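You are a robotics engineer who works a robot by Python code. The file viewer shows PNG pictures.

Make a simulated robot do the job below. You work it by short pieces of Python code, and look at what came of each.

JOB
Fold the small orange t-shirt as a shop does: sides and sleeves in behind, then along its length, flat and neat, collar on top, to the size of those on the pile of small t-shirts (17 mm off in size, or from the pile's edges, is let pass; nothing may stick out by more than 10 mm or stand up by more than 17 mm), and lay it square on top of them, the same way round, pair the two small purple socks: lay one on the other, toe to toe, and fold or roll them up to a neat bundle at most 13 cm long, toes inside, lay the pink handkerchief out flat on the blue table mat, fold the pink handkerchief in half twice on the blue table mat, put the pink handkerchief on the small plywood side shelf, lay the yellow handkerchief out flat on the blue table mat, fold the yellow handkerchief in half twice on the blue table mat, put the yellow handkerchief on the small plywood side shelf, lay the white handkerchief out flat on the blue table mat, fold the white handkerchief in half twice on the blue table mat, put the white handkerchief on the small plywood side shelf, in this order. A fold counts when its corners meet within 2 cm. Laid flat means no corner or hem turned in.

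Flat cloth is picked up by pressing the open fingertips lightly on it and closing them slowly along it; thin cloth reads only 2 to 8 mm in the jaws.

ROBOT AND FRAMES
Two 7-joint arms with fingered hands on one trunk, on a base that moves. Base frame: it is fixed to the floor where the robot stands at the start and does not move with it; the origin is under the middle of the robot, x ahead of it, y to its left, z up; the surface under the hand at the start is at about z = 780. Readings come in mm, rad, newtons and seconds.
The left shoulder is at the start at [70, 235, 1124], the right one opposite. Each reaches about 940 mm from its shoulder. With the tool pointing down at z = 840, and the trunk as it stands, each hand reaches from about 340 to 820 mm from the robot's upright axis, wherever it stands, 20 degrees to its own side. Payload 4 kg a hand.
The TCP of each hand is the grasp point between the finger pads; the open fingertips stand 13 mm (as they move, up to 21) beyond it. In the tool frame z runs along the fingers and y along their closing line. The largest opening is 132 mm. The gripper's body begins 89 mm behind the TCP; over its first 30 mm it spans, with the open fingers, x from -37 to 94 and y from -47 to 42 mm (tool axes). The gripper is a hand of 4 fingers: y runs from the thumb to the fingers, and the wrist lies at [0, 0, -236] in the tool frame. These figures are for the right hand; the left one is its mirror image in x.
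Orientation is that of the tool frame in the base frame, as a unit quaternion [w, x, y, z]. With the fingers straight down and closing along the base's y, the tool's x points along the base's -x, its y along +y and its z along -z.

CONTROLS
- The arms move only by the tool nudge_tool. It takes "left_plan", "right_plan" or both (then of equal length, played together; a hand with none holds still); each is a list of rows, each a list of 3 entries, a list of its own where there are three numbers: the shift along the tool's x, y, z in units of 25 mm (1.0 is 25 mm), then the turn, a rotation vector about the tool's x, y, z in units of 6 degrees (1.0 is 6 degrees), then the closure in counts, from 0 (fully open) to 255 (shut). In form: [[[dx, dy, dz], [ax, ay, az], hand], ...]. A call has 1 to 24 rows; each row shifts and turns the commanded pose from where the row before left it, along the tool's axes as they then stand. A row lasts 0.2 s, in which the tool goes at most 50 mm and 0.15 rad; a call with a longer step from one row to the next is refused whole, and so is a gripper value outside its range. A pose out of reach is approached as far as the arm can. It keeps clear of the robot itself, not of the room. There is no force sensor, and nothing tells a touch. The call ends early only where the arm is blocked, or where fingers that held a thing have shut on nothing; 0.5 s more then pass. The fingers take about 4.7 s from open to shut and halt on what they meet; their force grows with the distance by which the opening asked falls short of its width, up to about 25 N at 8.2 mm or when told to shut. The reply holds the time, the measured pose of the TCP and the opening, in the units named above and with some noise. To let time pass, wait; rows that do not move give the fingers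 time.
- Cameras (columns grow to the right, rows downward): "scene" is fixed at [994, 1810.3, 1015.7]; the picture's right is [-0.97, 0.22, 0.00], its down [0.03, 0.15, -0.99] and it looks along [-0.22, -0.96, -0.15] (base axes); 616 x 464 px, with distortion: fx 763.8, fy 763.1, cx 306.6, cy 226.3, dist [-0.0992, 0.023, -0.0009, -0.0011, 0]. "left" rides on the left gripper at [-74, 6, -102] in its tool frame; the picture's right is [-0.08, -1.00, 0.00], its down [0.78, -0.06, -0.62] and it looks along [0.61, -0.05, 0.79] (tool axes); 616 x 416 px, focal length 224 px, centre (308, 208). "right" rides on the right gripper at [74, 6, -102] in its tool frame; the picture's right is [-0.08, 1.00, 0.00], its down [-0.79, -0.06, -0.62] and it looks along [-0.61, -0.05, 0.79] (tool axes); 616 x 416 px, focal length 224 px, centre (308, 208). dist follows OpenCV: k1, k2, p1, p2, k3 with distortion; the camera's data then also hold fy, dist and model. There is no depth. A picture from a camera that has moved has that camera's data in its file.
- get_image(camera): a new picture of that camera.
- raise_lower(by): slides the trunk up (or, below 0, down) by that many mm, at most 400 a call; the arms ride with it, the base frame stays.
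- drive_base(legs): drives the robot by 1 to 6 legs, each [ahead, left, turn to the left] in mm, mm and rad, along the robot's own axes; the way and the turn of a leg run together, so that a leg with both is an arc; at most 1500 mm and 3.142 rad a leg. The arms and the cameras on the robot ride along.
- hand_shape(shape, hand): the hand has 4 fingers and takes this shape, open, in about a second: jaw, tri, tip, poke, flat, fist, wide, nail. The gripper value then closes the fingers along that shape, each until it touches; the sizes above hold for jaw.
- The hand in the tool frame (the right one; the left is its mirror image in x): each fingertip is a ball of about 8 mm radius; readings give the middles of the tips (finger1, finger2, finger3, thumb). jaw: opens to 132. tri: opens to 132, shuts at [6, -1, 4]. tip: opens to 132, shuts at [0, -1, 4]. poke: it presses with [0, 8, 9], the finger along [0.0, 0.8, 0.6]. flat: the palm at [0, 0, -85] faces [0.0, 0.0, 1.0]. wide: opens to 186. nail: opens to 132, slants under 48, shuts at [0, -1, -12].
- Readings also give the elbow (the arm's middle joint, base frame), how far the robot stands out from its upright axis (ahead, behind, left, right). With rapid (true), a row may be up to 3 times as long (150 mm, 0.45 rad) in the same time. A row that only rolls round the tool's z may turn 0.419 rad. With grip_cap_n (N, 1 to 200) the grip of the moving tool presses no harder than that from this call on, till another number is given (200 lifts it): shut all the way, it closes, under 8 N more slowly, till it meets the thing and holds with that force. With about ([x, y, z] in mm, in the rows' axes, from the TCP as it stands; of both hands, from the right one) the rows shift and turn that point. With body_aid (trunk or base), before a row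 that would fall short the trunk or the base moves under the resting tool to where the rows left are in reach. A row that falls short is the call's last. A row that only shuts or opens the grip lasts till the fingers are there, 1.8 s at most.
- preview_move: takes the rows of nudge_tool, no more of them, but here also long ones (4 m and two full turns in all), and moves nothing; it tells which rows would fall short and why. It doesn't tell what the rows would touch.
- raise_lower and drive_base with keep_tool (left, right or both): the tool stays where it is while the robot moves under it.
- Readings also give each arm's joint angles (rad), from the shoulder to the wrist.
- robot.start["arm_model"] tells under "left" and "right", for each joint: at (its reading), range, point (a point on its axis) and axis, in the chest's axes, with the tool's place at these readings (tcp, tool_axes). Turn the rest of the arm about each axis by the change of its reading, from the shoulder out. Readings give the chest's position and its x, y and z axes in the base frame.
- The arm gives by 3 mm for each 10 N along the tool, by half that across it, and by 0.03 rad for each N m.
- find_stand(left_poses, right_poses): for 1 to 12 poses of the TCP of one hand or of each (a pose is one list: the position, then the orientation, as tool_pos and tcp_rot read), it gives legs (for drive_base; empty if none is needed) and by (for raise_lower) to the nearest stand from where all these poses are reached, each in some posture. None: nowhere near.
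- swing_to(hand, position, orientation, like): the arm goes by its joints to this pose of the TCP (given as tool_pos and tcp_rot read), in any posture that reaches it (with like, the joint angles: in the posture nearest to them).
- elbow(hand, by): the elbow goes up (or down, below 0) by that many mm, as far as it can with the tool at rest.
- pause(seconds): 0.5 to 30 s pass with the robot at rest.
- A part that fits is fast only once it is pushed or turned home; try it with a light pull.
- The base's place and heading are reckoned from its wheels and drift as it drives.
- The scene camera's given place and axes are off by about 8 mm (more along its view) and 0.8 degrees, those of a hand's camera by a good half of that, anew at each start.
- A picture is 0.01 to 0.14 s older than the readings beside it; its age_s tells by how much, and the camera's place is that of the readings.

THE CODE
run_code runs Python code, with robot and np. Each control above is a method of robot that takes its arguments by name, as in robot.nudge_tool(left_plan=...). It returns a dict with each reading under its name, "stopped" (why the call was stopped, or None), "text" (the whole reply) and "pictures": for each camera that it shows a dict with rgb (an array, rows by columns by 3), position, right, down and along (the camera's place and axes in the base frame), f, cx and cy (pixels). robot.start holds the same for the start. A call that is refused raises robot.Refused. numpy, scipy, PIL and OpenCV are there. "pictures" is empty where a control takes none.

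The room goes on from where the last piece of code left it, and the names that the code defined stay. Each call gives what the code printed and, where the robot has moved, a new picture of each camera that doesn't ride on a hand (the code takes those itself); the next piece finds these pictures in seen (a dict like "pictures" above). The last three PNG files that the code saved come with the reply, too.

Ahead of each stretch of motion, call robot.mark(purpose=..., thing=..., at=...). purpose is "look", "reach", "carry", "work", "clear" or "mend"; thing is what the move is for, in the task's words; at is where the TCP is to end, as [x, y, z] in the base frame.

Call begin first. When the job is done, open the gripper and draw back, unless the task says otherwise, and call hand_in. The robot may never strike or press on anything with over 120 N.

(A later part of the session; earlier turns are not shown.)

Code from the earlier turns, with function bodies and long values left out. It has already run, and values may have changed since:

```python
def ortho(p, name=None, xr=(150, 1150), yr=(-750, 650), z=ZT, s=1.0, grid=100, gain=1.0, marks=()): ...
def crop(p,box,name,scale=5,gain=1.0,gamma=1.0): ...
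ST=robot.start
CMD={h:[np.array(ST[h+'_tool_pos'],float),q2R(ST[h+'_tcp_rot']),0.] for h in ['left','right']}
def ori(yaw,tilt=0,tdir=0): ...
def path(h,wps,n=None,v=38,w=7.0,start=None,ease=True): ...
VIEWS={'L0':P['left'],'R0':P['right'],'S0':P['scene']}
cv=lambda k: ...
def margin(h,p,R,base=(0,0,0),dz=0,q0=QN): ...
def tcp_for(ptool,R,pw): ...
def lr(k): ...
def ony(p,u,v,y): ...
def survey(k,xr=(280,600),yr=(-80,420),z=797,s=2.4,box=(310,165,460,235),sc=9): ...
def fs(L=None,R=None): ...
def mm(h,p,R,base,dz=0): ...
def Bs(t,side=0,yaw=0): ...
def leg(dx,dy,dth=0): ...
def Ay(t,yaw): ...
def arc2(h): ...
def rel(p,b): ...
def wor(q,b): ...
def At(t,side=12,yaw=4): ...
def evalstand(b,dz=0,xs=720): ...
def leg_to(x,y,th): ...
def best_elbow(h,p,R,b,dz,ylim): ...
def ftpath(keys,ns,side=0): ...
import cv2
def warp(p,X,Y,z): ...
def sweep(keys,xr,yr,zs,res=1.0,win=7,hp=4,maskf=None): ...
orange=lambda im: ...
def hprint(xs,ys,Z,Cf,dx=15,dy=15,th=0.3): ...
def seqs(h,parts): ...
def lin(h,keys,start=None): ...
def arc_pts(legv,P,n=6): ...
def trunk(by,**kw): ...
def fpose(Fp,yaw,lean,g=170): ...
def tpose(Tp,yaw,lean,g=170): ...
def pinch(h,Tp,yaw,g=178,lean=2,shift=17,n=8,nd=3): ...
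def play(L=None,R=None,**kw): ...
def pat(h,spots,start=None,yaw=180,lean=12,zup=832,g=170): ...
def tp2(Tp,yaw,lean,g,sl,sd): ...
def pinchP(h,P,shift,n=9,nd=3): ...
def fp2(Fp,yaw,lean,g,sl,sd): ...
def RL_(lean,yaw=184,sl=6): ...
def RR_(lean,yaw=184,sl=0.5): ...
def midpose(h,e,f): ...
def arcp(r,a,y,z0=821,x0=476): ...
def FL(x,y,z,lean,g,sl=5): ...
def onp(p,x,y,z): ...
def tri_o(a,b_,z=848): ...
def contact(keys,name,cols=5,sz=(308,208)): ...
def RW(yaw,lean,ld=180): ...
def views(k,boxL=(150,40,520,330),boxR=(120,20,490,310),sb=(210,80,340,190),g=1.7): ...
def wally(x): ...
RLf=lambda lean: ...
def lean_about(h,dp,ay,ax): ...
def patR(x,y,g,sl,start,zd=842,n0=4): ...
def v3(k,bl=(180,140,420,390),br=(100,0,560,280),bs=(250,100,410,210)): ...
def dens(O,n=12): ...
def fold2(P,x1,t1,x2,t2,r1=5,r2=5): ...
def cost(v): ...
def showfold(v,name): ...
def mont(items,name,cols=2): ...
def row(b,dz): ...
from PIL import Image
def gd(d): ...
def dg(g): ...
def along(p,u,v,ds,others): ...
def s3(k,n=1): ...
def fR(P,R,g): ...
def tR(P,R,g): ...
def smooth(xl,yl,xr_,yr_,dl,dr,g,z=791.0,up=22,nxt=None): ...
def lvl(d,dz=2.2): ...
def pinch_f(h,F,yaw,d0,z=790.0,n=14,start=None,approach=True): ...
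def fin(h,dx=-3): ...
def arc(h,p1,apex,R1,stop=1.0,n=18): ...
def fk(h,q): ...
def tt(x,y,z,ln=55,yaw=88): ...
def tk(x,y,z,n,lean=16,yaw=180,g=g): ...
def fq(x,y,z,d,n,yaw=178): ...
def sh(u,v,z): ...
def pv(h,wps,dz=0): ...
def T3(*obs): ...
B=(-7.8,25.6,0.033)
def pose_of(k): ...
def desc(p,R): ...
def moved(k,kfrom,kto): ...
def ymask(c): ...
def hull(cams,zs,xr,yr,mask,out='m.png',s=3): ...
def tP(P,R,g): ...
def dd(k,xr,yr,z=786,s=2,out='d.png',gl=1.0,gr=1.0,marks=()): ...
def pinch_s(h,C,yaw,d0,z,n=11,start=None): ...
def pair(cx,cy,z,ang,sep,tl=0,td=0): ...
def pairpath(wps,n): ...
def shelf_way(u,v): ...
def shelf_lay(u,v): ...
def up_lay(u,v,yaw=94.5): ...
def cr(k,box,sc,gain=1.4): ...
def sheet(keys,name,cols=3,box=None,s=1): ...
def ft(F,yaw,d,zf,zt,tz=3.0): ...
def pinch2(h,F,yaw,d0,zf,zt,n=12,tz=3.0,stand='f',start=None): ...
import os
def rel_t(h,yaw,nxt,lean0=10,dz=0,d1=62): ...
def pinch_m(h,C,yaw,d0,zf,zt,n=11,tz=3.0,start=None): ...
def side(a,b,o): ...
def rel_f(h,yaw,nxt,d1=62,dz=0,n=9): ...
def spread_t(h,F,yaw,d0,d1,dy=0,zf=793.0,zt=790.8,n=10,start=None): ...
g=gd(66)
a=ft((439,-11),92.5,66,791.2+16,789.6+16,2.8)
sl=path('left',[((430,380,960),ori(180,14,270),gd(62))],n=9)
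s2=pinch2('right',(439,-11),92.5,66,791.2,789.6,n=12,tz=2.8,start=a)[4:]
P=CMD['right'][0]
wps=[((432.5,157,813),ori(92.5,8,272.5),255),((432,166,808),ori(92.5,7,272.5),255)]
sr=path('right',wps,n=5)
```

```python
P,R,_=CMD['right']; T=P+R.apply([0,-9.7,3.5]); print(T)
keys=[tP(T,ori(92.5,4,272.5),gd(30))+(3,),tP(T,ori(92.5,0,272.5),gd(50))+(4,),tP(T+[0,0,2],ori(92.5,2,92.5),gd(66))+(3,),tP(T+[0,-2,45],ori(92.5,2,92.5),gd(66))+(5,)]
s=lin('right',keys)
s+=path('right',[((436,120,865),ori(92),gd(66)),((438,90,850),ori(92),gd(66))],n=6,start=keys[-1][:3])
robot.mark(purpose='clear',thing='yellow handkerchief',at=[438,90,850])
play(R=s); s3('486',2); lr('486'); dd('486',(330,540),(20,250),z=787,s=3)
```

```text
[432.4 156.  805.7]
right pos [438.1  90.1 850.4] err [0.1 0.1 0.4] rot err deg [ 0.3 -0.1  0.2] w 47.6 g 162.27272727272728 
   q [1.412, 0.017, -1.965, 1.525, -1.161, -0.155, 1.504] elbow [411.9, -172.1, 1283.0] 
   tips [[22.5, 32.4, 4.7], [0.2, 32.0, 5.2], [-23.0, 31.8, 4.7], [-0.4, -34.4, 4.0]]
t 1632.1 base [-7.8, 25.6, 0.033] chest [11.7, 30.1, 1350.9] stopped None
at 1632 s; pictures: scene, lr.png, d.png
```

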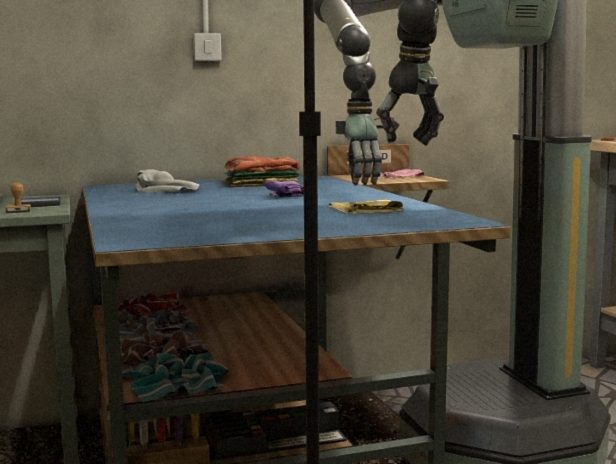

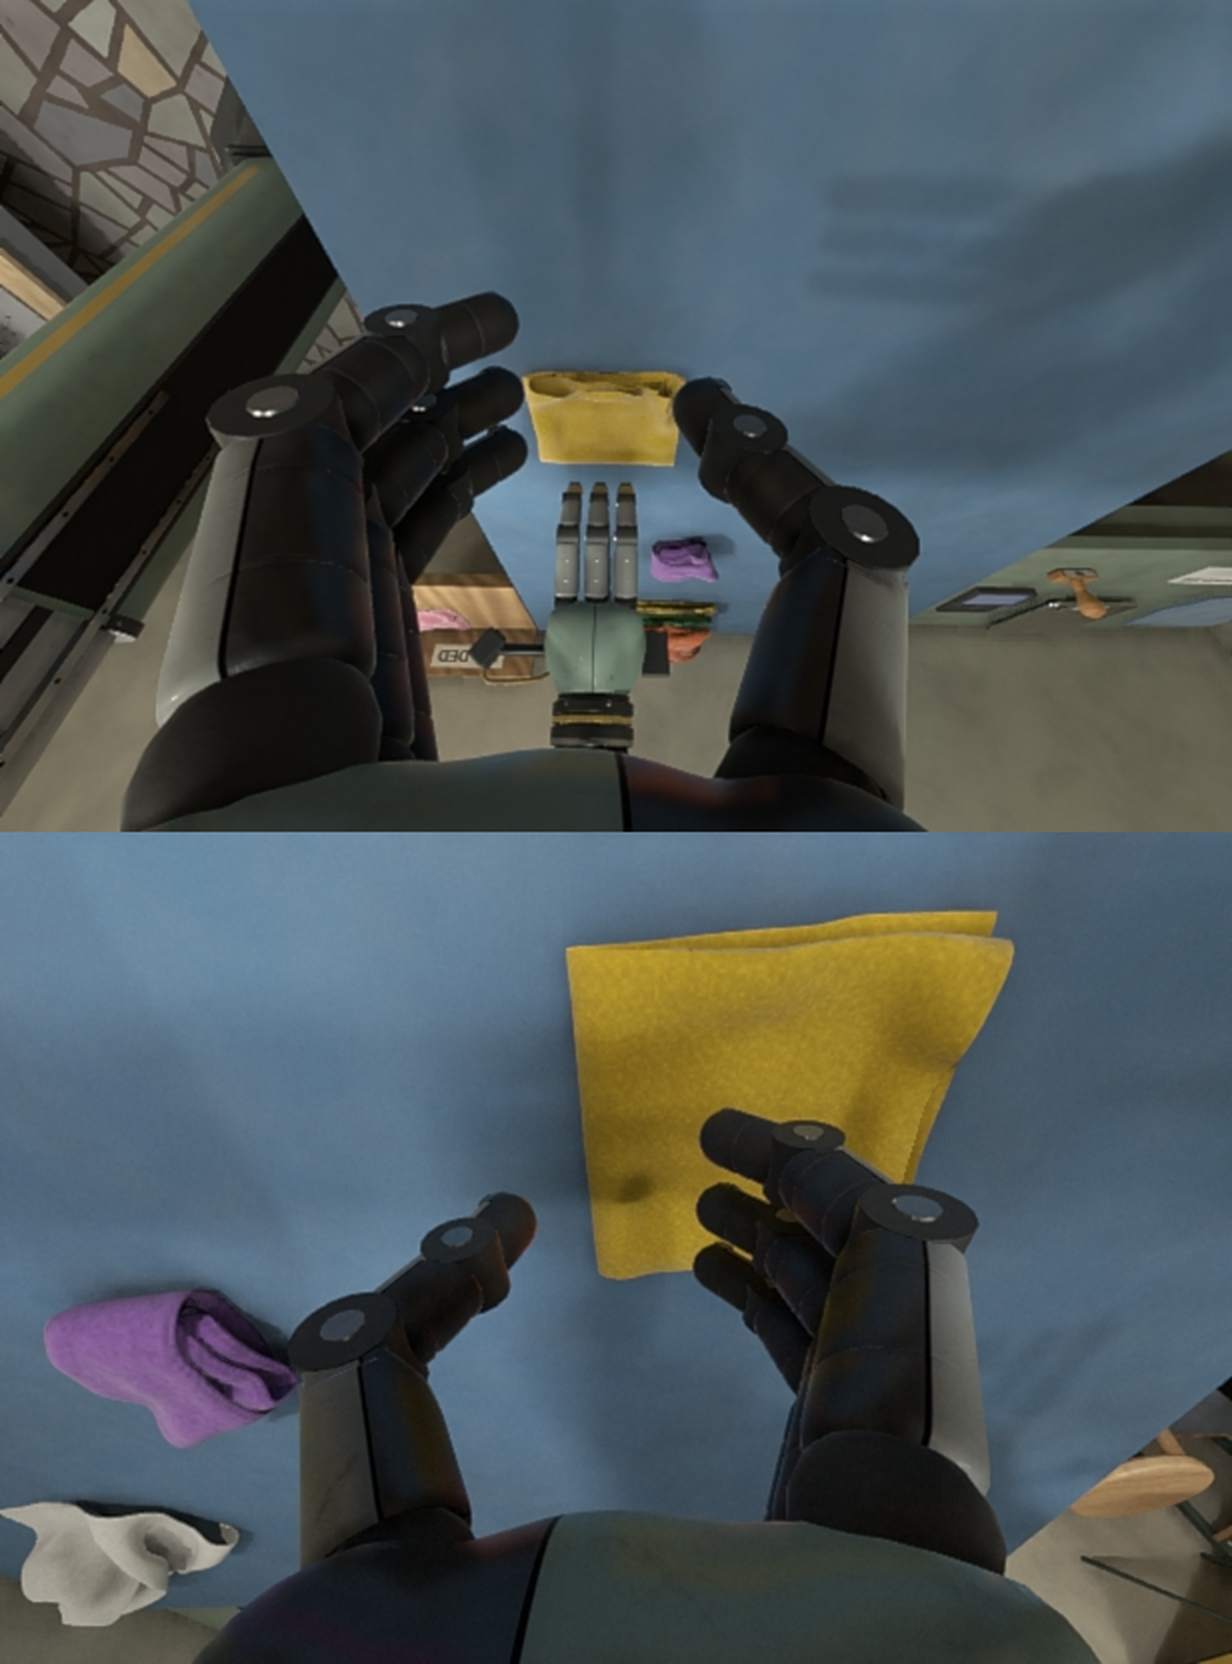

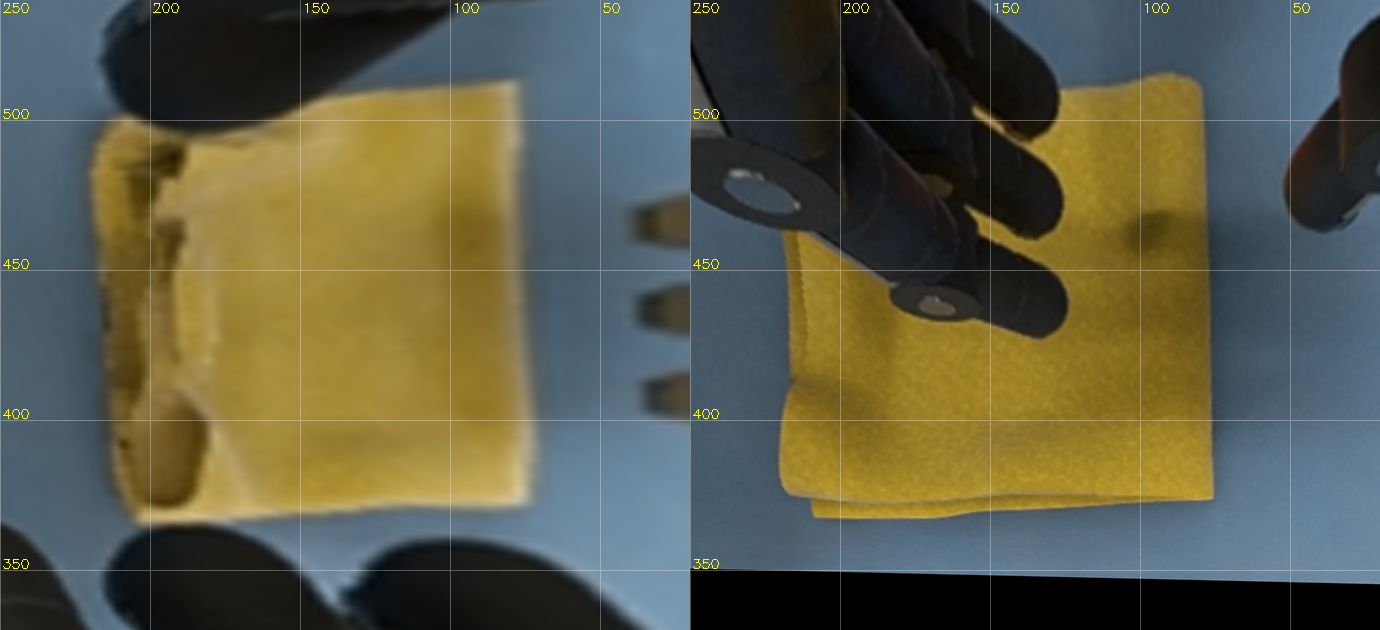

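```python
crop(VIEWS['L486'],(255,175,350,240),'a.png',scale=12,gain=1.2)
crop(VIEWS['S486'],(320,190,410,222),'b.png',scale=12,gain=1.5)
Image.fromarray(np.vstack([np.array(Image.open('a.png'))[:,:1080],np.array(Image.open('b.png'))])).save('a.png'); os.remove('b.png')
```

```text
at 1632 s; pictures: a.png
```

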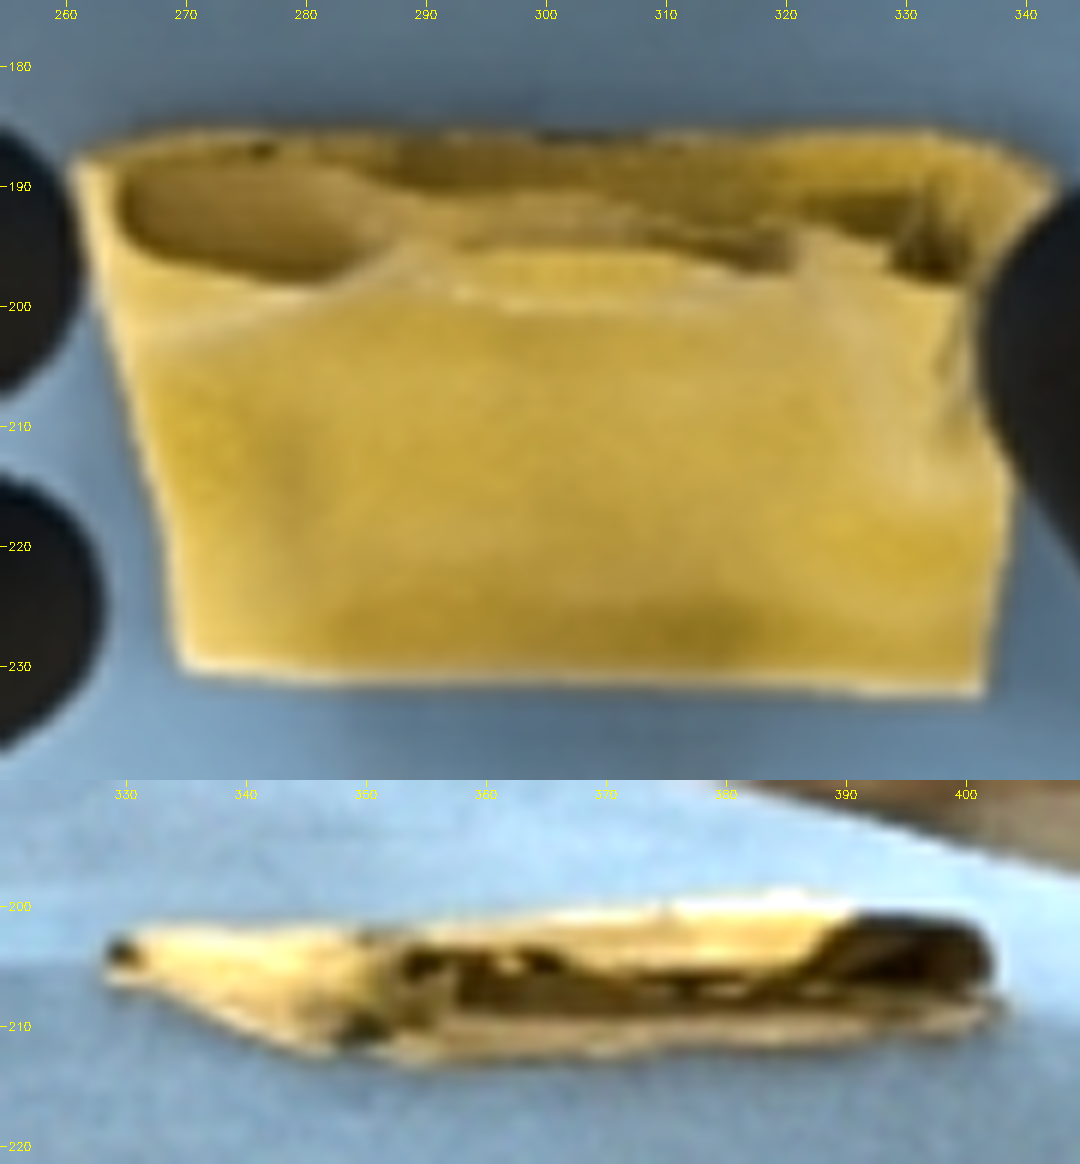

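```python
sl=path('left',[((470,300,870),ori(180,20,270),gd(100))],n=9)
robot.mark(purpose='look',thing='yellow handkerchief',at=[470,300,870])
play(L=sl); s3('487',2); crop(VIEWS['L487'],(200,150,360,290),'a.png',scale=7,gain=1.2); dd('487',(330,540),(20,250),z=790,s=3)
```

```text
left pos [470.7 299.2 870.1] err [ 0.7 -0.8  0.1] rot err deg [ 0.  -0.1 -0.2] w 80.5 g 96.5909090909091 
   q [1.508, 0.991, -2.059, 1.77, -0.808, 0.117, -0.864] elbow [258.1, 547.1, 1318.1] 
   tips [[-22.8, 48.1, 4.5], [-0.9, 49.3, 4.9], [22.8, 49.5, 5.7], [-0.3, -49.7, 3.5]]
t 1634.2 base [-7.8, 25.6, 0.033] chest [12.0, 29.7, 1346.9] stopped None
at 1634 s; pictures: scene, a.png, d.png
```

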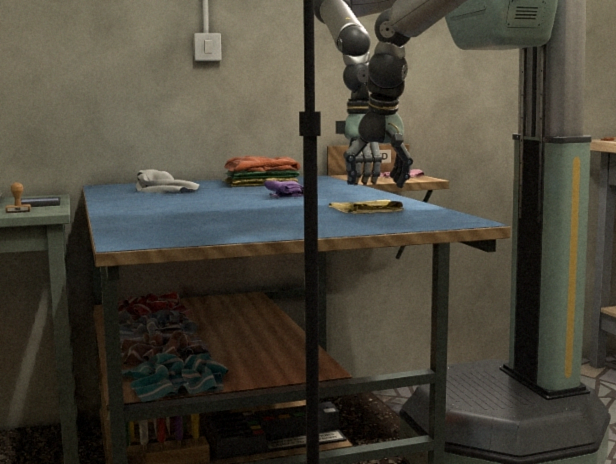

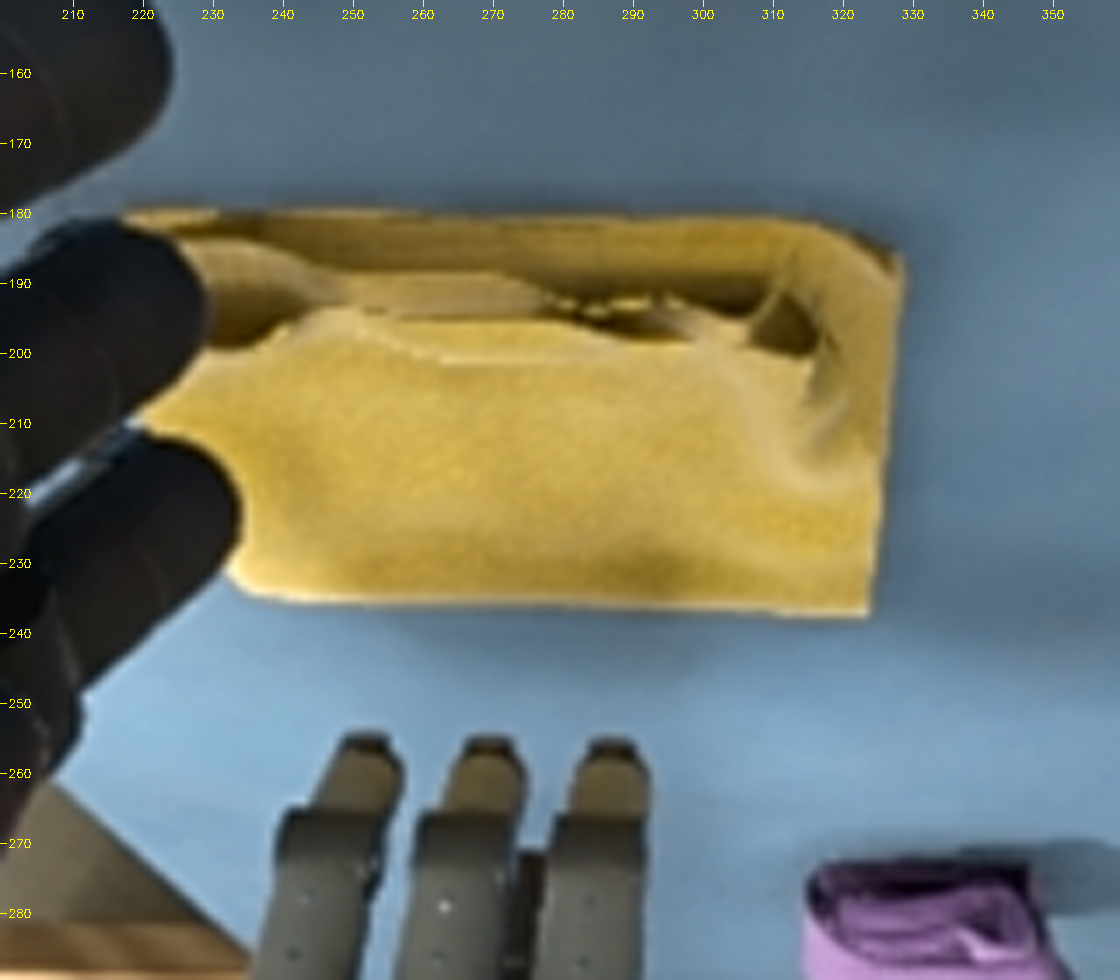

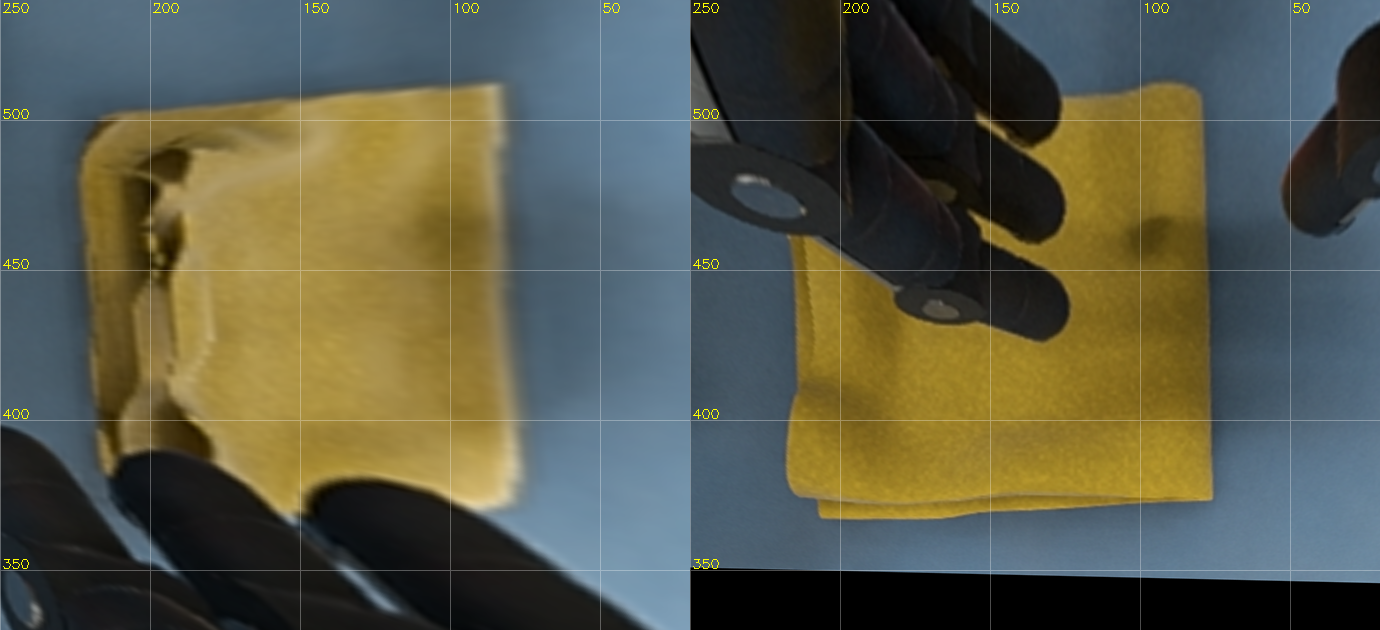

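```python
g=gd(66); p0=(466,176); p1=(477,186)
a=fpose((*p0,822),92,5,g)
keys=[fpose((*p0,802),92,5,g)+(2,),fpose((*p0,794),92,5,g)+(2,),fpose((*p1,794),92,5,g)+(4,),fpose((*p1,820),92,5,g)+(3,)]
s=path('right',[a],n=5)+lin('right',keys,start=a)
hv=ft((443,125),91,68,835,832,2.8)
s+=path('right',[hv],n=6,start=keys[-1][:3])
sl=path('left',[((465,345,890),ori(180,22,270),gd(100))],n=5)
robot.mark(purpose='work',thing='yellow handkerchief',at=[477,155,800])
play(L=sl,R=s); s3('488',2); crop(VIEWS['L488'],(200,150,360,290),'a.png',scale=7,gain=1.2); dd('488',(330,540),(20,250),z=790,s=3)
```

```text
left pos [465.4 344.3 890.8] err [ 0.4 -0.7  0.8] rot err deg [-0.1  0.2 -0.4] w 80.5 g 96.5909090909091 
   q [1.552, 1.103, -2.058, 1.749, -0.853, 0.22, -0.974] elbow [225.8, 568.0, 1327.1] 
   tips [[-22.8, 48.1, 4.5], [-0.9, 49.3, 4.9], [22.8, 49.5, 5.7], [-0.3, -49.7, 3.5]]
right pos [443.8  91.4 837.6] err [ 0.2 -0.   0.2] rot err deg [ 0.2 -0.2  0. ] w 49.3 g 158.4090909090909 
   q [1.386, 0.08, -1.958, 1.545, -1.079, -0.182, 1.466] elbow [411.9, -192.9, 1269.9] 
   tips [[23.5, 33.6, 4.5], [-0.2, 33.0, 4.4], [-23.0, 33.1, 5.5], [-0.4, -34.4, 4.0]]
t 1638.9 base [-7.8, 25.6, 0.033] chest [11.7, 29.4, 1346.5] stopped None
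at 1639 s; pictures: scene, a.png, d.png
```

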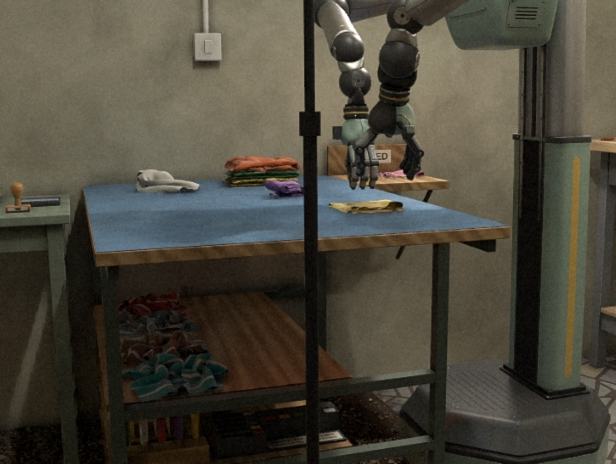

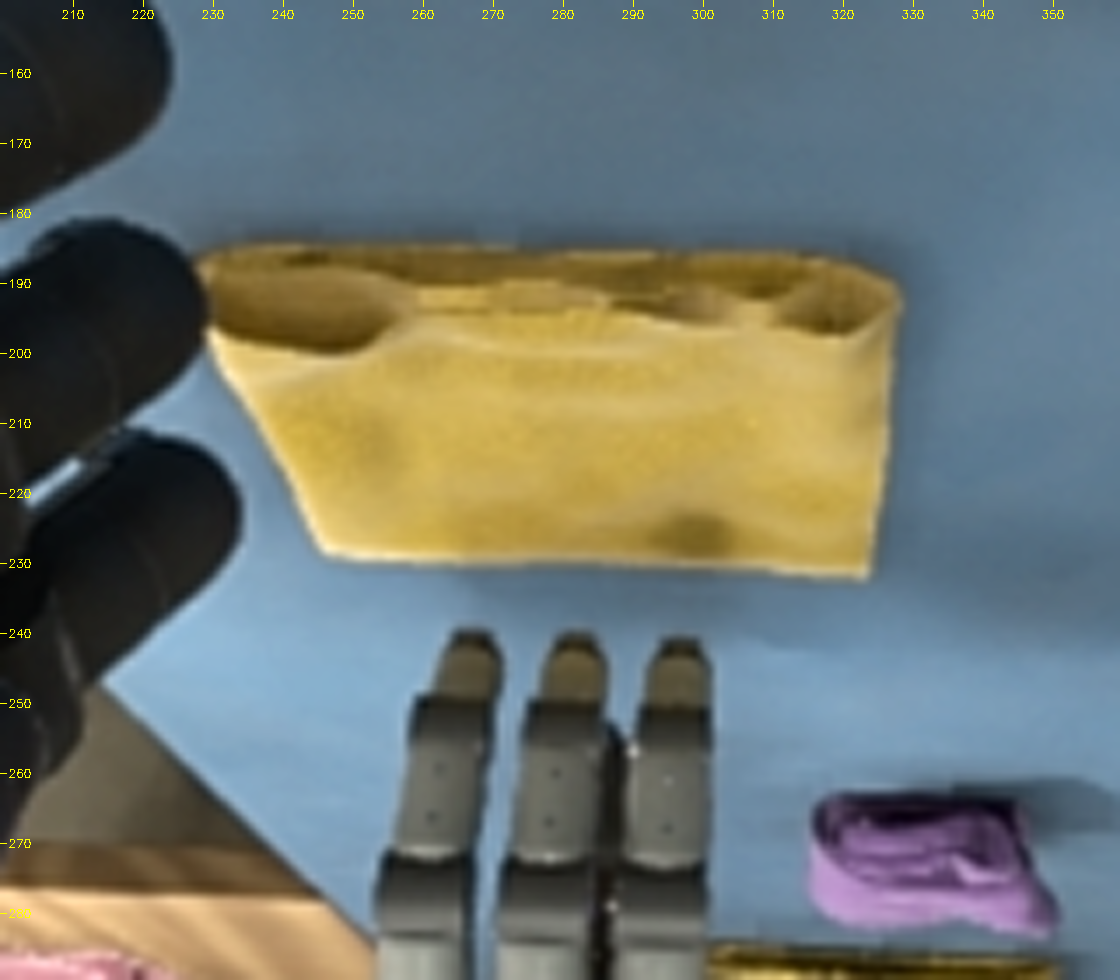

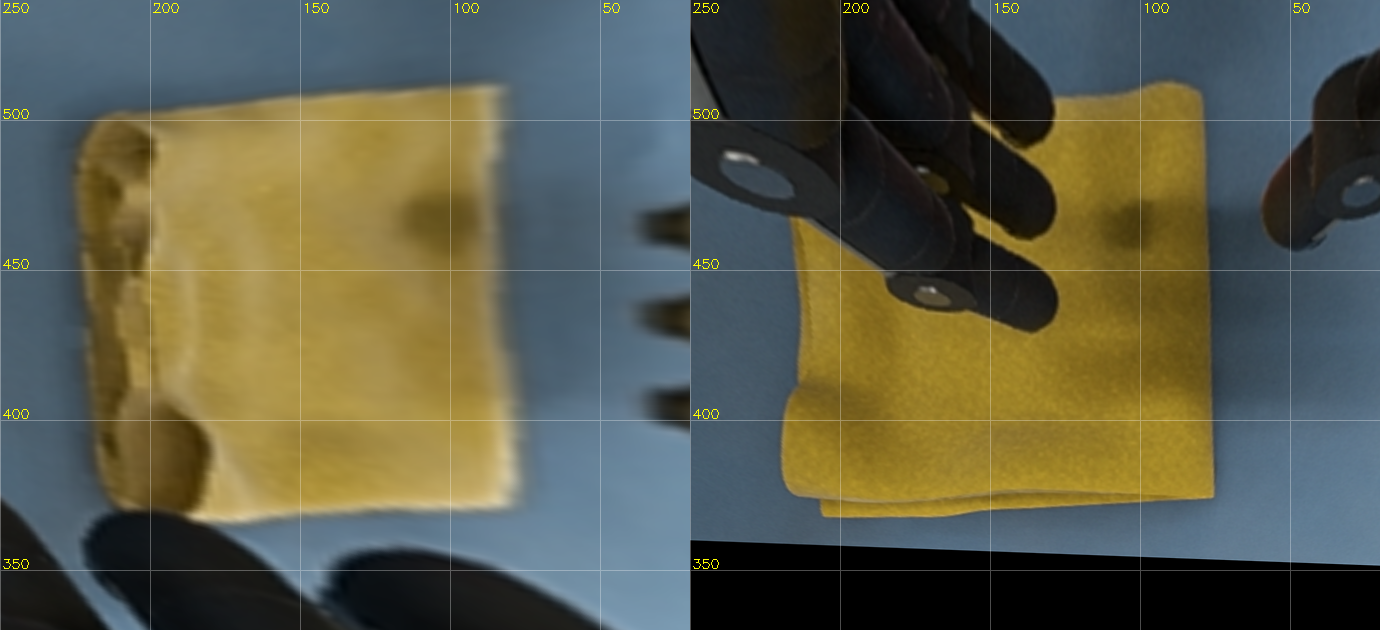

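```python
s=pinch2('right',(441.6,127),91.7,69,792.8,789.2,n=14,tz=2.6)
robot.mark(purpose='reach',thing='yellow handkerchief',at=[442,118,797])
play(R=s,grip_cap_n=13); s3('489',1)
P=CMD['right'][0]
sr=path('right',[(P+[0,-4,10],ori(91,0,91),255),(P+[-2,-30,14],ori(90,8,90),255),(P+[-8,-75,14],ori(86,12,86),255)],n=8)
robot.mark(purpose='carry',thing='yellow handkerchief',at=list(np.round(sh(246,76,803))))
play(R=sr); s3('490',1); sheet(['R489','R490','L489','L490'],'a.png',cols=2,s=1.4)
```

```text
right pos [442.3 116.2 797.5] err [ 0.4 -1.6  1.7] rot err deg [-0.1 -0.4 -0.2] w 9.8 g 255.0 
   q [1.29, 0.113, -1.986, 1.485, -0.869, -0.213, 1.326] elbow [403.1, -206.0, 1236.9] 
   tips [[23.4, 7.9, 2.6], [-0.6, 10.8, 3.7], [-22.8, 7.3, 2.8], [0.2, -7.9, 0.9]]
t 1644.1 base [-7.7, 25.6, 0.033] chest [11.2, 29.0, 1347.0] stopped None
right pos [434.   42.3 810. ] err [ 0.1 -0.5  0.2] rot err deg [-0.1 -0.  -0. ] w 8.8 g 255 
   q [1.316, 0.318, -1.988, 1.696, -0.883, -0.284, 1.398] elbow [398.9, -276.1, 1249.0] 
   tips [[23.4, 7.9, 2.6], [-0.6, 10.8, 3.7], [-22.7, 6.8, 3.2], [0.5, -7.4, -0.5]]
t 1646.2 base [-7.8, 25.6, 0.033] chest [11.7, 28.9, 1348.0] stopped None
at 1646 s; pictures: scene, a.png
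```

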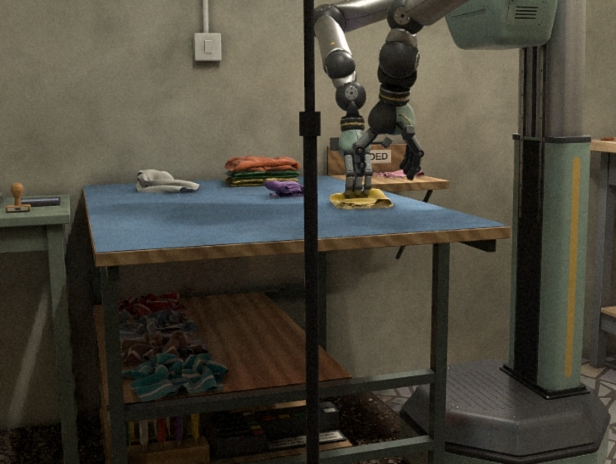

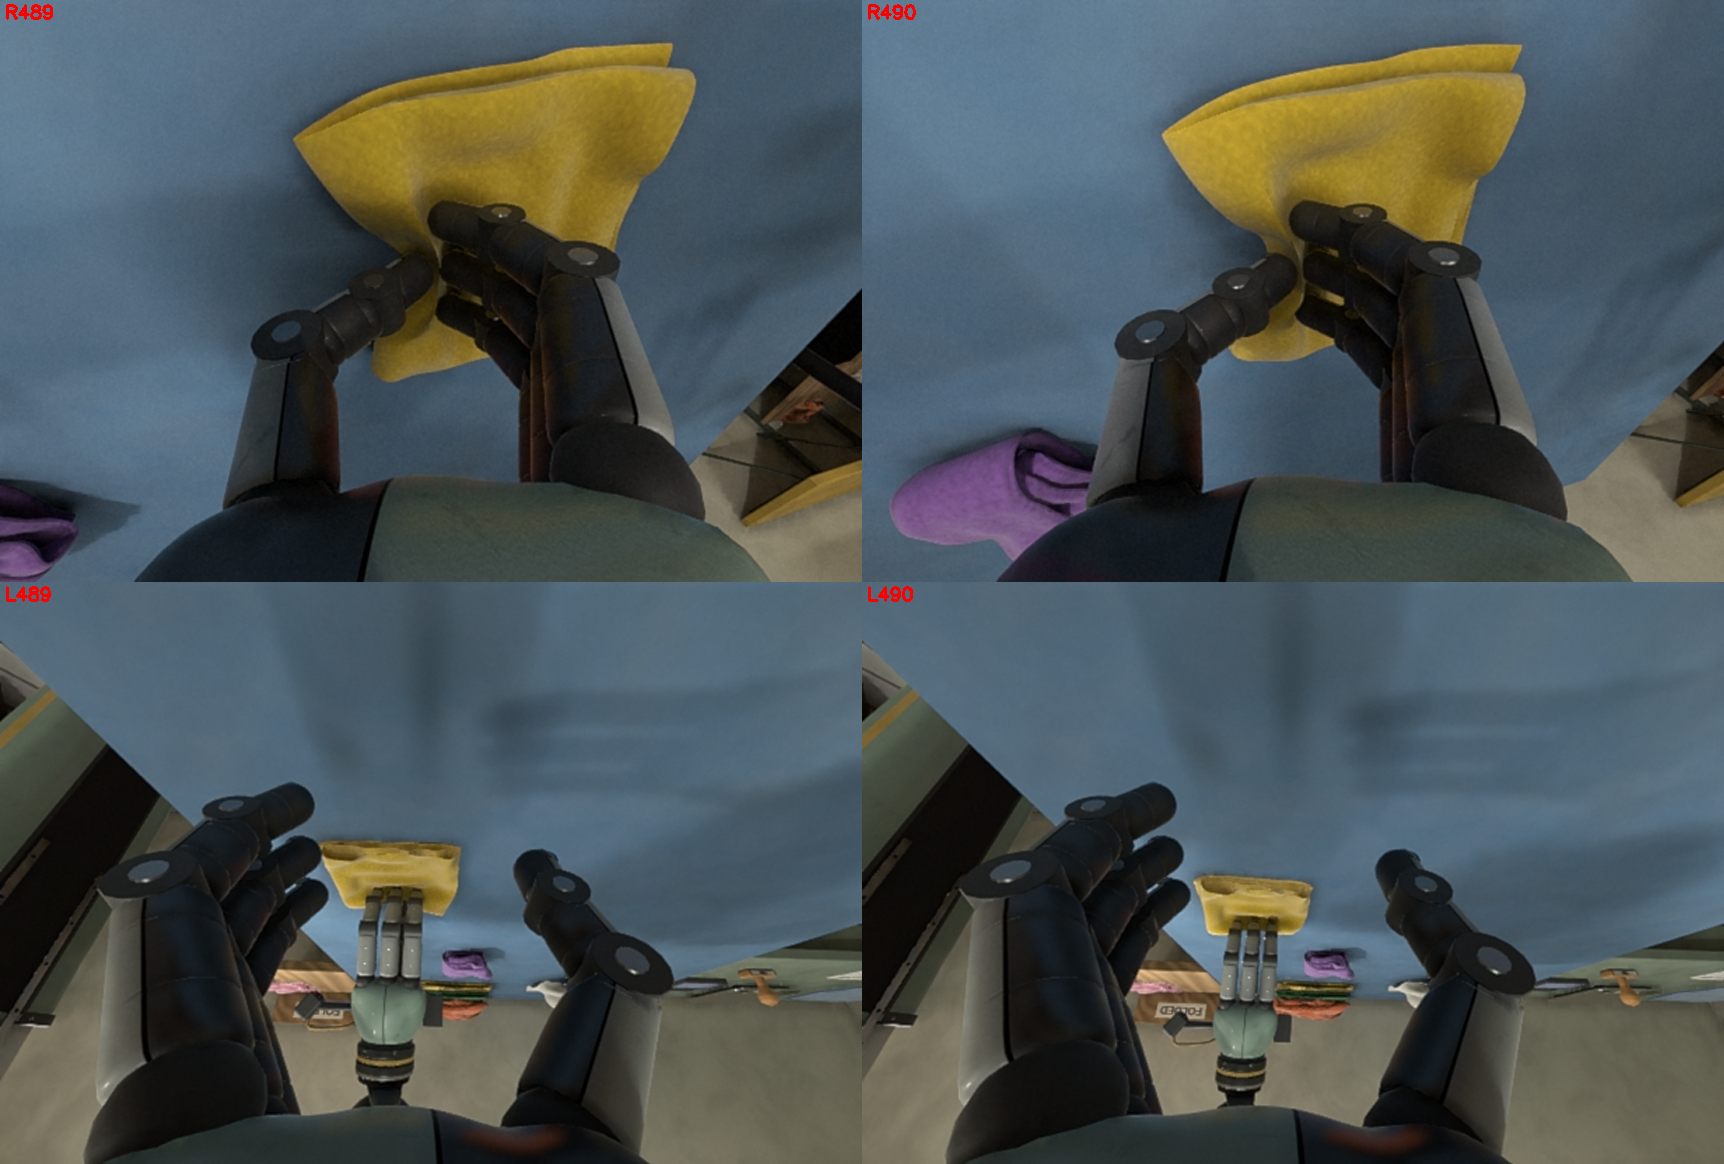

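```python
from scipy.interpolate import CubicSpline
def trail(pts,th0,L=72,ds=2.0):
    pts=np.array(pts,float); t=np.concatenate([[0],np.cumsum(np.linalg.norm(np.diff(pts,axis=0),axis=1))]); cs=CubicSpline(t,pts,bc_type='natural')
    S=np.arange(0,t[-1]+1e-6,ds); P=cs(S); th=np.radians(th0); c=P[0]+L*np.array([np.cos(th),np.sin(th)]); TH=[]
    for p in P:
        d=c-p; d/=np.linalg.norm(d); c=p+L*d; TH.append(np.degrees(np.arctan2(d[1],d[0])))
    return S,P,np.array(TH)
def corners(p,th):
    e=np.array([np.cos(np.radians(th)),np.sin(np.radians(th))]); n=np.array([-e[1],e[0]])
    return np.array([p-30*e+66*n,p-30*e-66*n,p+97*e-68*n,p+97*e+68*n])
P0=CMD['right'][0][:2]
pts=[P0,(408,-100),(380,-230),(358,-345),(330,-420),(280,-457),sh(80,85,0)[:2],sh(165,78,0)[:2],sh(246,75,0)[:2]]
S,P,TH=trail(pts,88)
im=np.full((900,700,3),255,np.uint8); px=lambda p:(int(350-(p[1]+250)*0.8),int(600-(p[0]-100)*1.0*0.8))
def poly(a,col): cv2.polylines(im,[np.array([px(p) for p in a])],True,col,1)
poly([sh(0,0,0),sh(300,0,0),sh(300,300,0),sh(0,300,0)],(150,100,0)); poly([sh(152,152,0),sh(291,152,0),sh(291,288,0),sh(152,288,0)],(255,0,150)); poly([(445,-398),(680,-398),(680,-598),(445,-598)],(255,100,0)); poly([(518,-99),(620,-99),(620,-205),(518,-205)],(150,0,200)); poly([sh(0,0,0),(270,200)],(0,0,255))
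for i in list(range(0,len(S),25))+[len(S)-1]: poly(corners(P[i],TH[i]),(0,160,0))
Image.fromarray(im[100:700]).save('a.png'); print(TH[-1],S[-1])
q=np.array(ST['right_joint angles']) if 'right_joint angles' in ST else None; print([k for k in ST if 'right' in k])
for i in list(range(0,len(S),40))+[len(S)-1]:
    m,qq,el=margin('right',(*P[i],810),ori(TH[i],12,TH[i]),base=B); print(np.round(P[i]),round(TH[i]),round(m,2),np.round(qq,2),np.round(el))
```

```text
4.027547799363783 768.0
['right_tool_pos', 'right_tcp_rot', 'right_width', 'right_shape', 'right_fingertips', 'right_joint angles', 'right_elbow', "right joints allow a turn about the tool's z of"]
[434.  43.] 88 0.4 [ 1.1  0.3 -1.7  1.6 -1.1 -0.4  1.2] [ 386. -291. 1196.]
[420. -36.] 83 0.41 [ 1.1  0.6 -1.7  1.8 -1.1 -0.4  1.2] [ 353. -368. 1194.]
[ 405. -115.] 80 0.47 [ 1.   0.8 -1.7  1.9 -1.  -0.4  1.1] [ 310. -435. 1209.]
[ 388. -193.] 78 0.42 [ 1.4  1.  -2.1  2.  -0.7 -0.3  1.1] [ 299. -475. 1282.]
[ 372. -271.] 79 0.35 [ 1.4  1.2 -2.2  2.  -0.7 -0.2  0.9] [ 242. -516. 1300.]
[ 357. -350.] 79 0.35 [ 1.4  1.4 -2.2  1.9 -0.7 -0.1  0.7] [ 184. -542. 1310.]
[ 327. -424.] 70 0.35 [ 1.4  1.6 -2.2  1.9 -0.7 -0.1  0.6] [ 122. -556. 1320.]
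[ 258. -461.] 40 0.39 [ 1.2  1.8 -2.2  2.  -0.5 -0.1  0.9] [  48. -558. 1343.]
[ 177. -460.] 13 0.35 [ 0.9  1.9 -2.2  2.1 -0.1 -0.3  1.2] [  21. -553. 1374.]
[  98. -461.] 5 0.35 [ 0.6  1.8 -2.2  2.1  0.3 -0.3  1.3] [  45. -555. 1387.]
[  50. -463.] 4 0.35 [ 0.3  1.8 -2.2  2.1  0.6 -0.3  1.2] [  63. -558. 1374.]
at 1646 s; pictures: a.png
```

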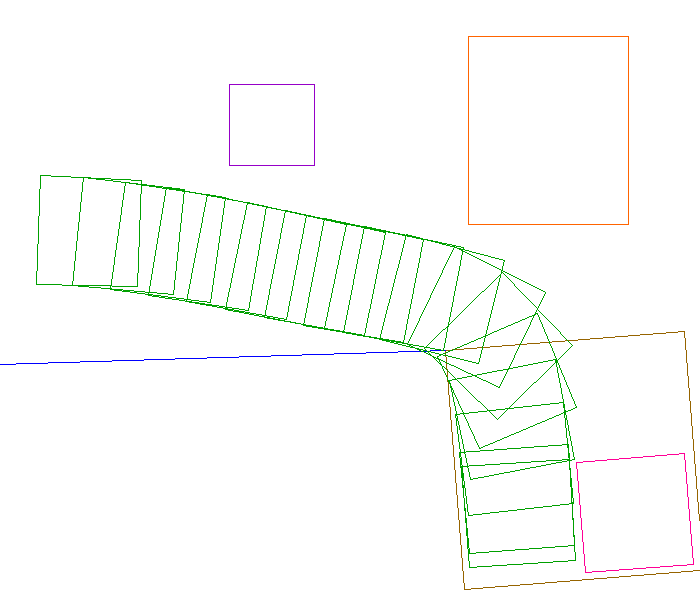

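```python
pts=[P0,(408,-100),(381,-230),(360,-345),(331,-420),(280,-456),sh(80,82,0)[:2],sh(165,75,0)[:2],sh(246,73,0)[:2]]
S,P,TH=trail(pts,88)
def sample(i0,i1,step=32):
    L=S[i1]-S[i0]; n=int(L/step)+2; wt=np.ones(n); wt[0]=0.5; wt[-1]=0.35; wt[-2]=0.7
    t=S[i0]+np.cumsum(wt)/wt.sum()*L; out=[]
    for ti in t:
        p=[np.interp(ti,S,P[:,k]) for k in (0,1)]; th=np.interp(ti,S,TH); out.append((np.array([*p,810.]),ori(th,12,th),255))
    return out
i1=int(np.argmin(np.linalg.norm(P-sh(85,82,0)[:2],axis=1)))
sr=sample(0,i1,step=27); print(len(sr))
sl=path('left',[((440,330,930),ori(180,22,270),gd(70))],n=6)
play(R=sr); s3('491',1); ortho(cv('R491'),'a.png',z=786,xr=(20,400),yr=(-700,-340),s=2.5,grid=50); crop(VIEWS['R491'],(0,0,616,416),'b.png',scale=2)
```

```text
24
right pos [ 209.  -457.6  808.4] err [-0.6 -0.3 -1.6] rot err deg [0.2 0.2 0. ] w 0.3 g 255 
   q [1.047, 1.84, -2.211, 2.068, -0.227, -0.244, 1.18] elbow [15.1, -550.0, 1362.9] 
   tips [[23.2, 4.7, 3.9], [-0.6, 11.3, 5.9], [-23.3, 2.8, 2.9], [-0.3, -6.8, 2.1]]
t 1653.1 base [-7.8, 25.6, 0.033] chest [9.5, 27.2, 1346.8] stopped None
at 1653 s; pictures: scene, a.png, b.png
```

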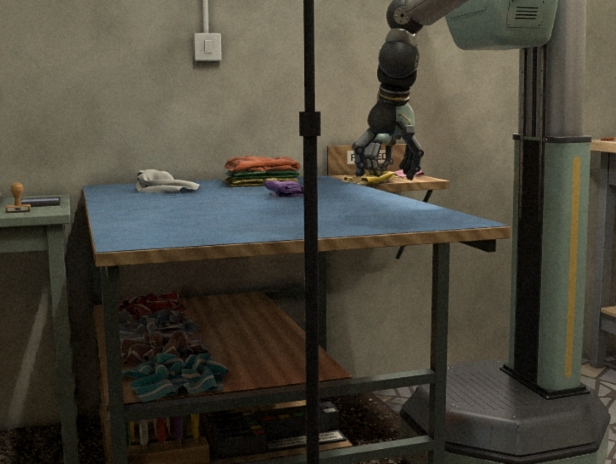

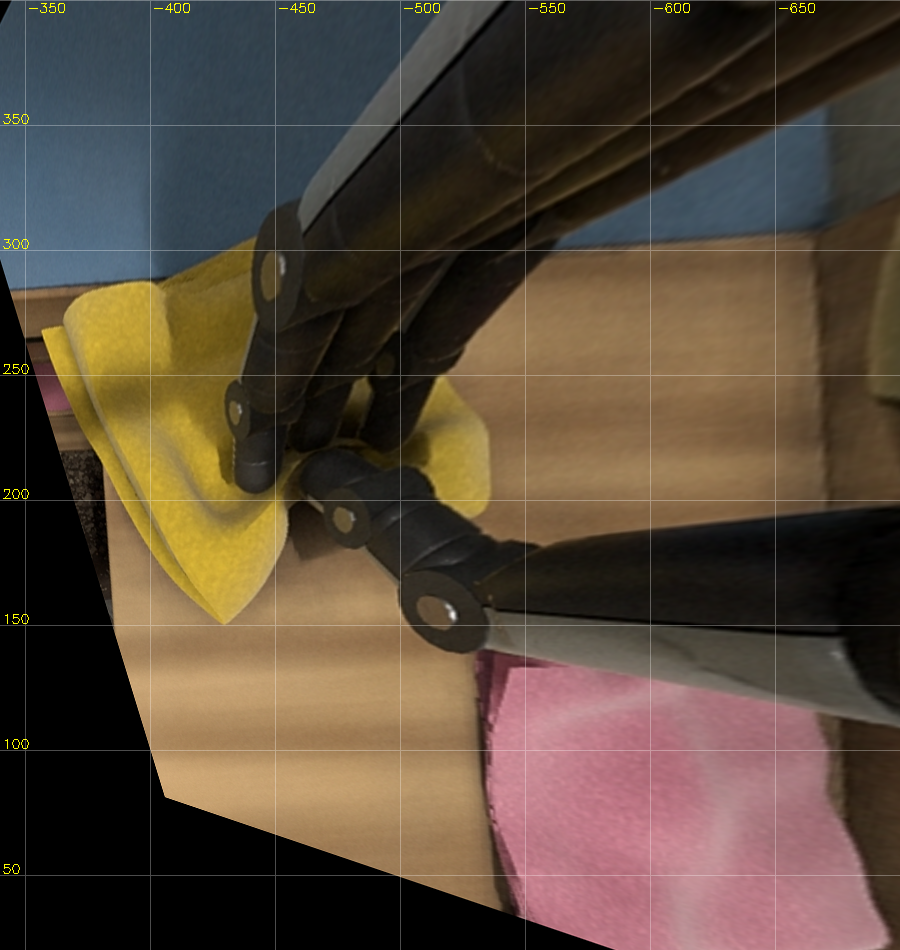

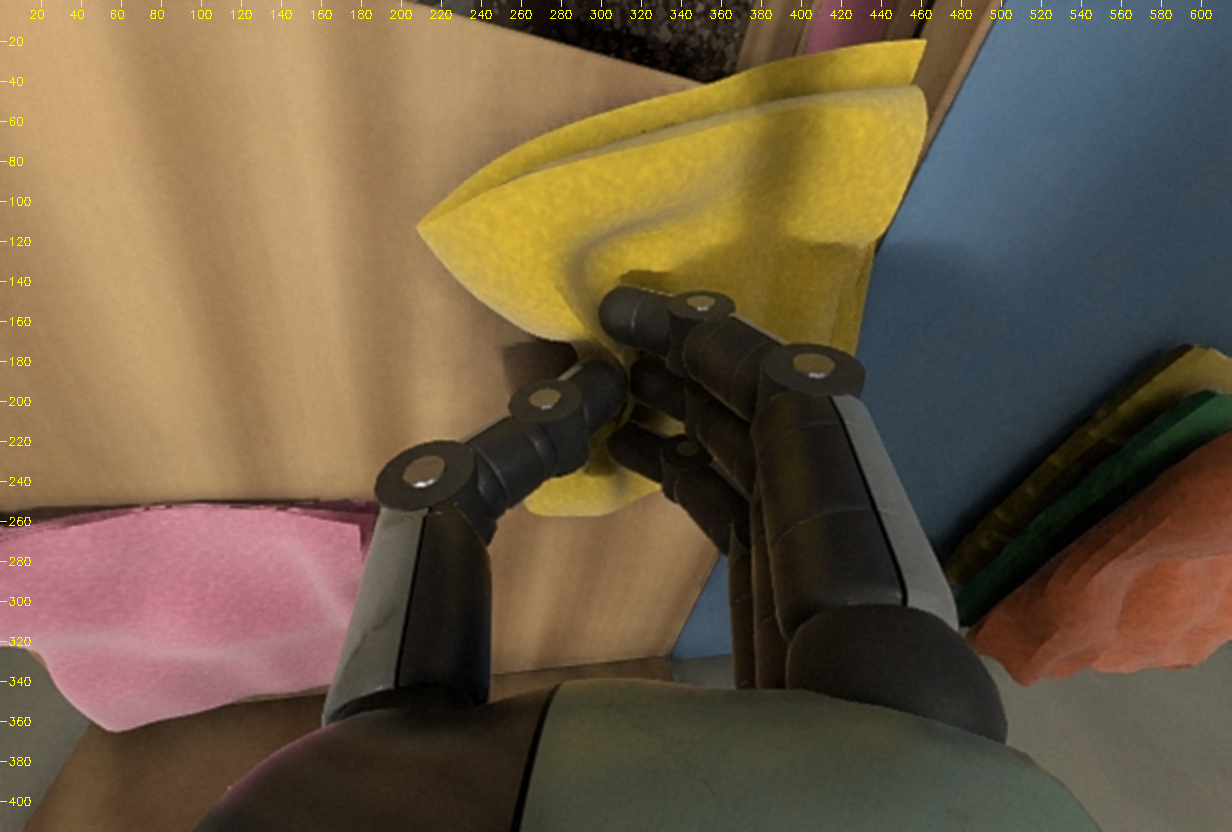

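```python
wps=[(sh(130,80,808),ori(16,12,16),255),(sh(185,76,808),ori(8,12,8),255),(sh(243,74,805),ori(4.5,10,4.5),255)]
sr=path('right',wps,n=10)
play(R=sr); s3('492',1); ortho(cv('R492'),'a.png',z=786,xr=(-40,320),yr=(-700,-340),s=2.5,grid=50); crop(VIEWS['R492'],(0,0,616,416),'b.png',scale=2)
```

```text
right pos [  50.5 -462.3  803.8] err [-0.1  0.  -1.2] rot err deg [ 0.3 -0.1  0.1] w 0.0 g 255 
   q [0.342, 1.742, -2.218, 2.066, 0.501, -0.255, 1.267] elbow [54.3, -553.1, 1372.1] 
   tips [[23.1, 4.2, 3.7], [-0.6, 11.3, 5.9], [-22.9, 2.1, 3.6], [-0.3, -5.5, 2.2]]
t 1655.8 base [-7.7, 25.6, 0.033] chest [9.2, 27.2, 1346.9] stopped None
at 1656 s; pictures: scene, a.png, b.png
```

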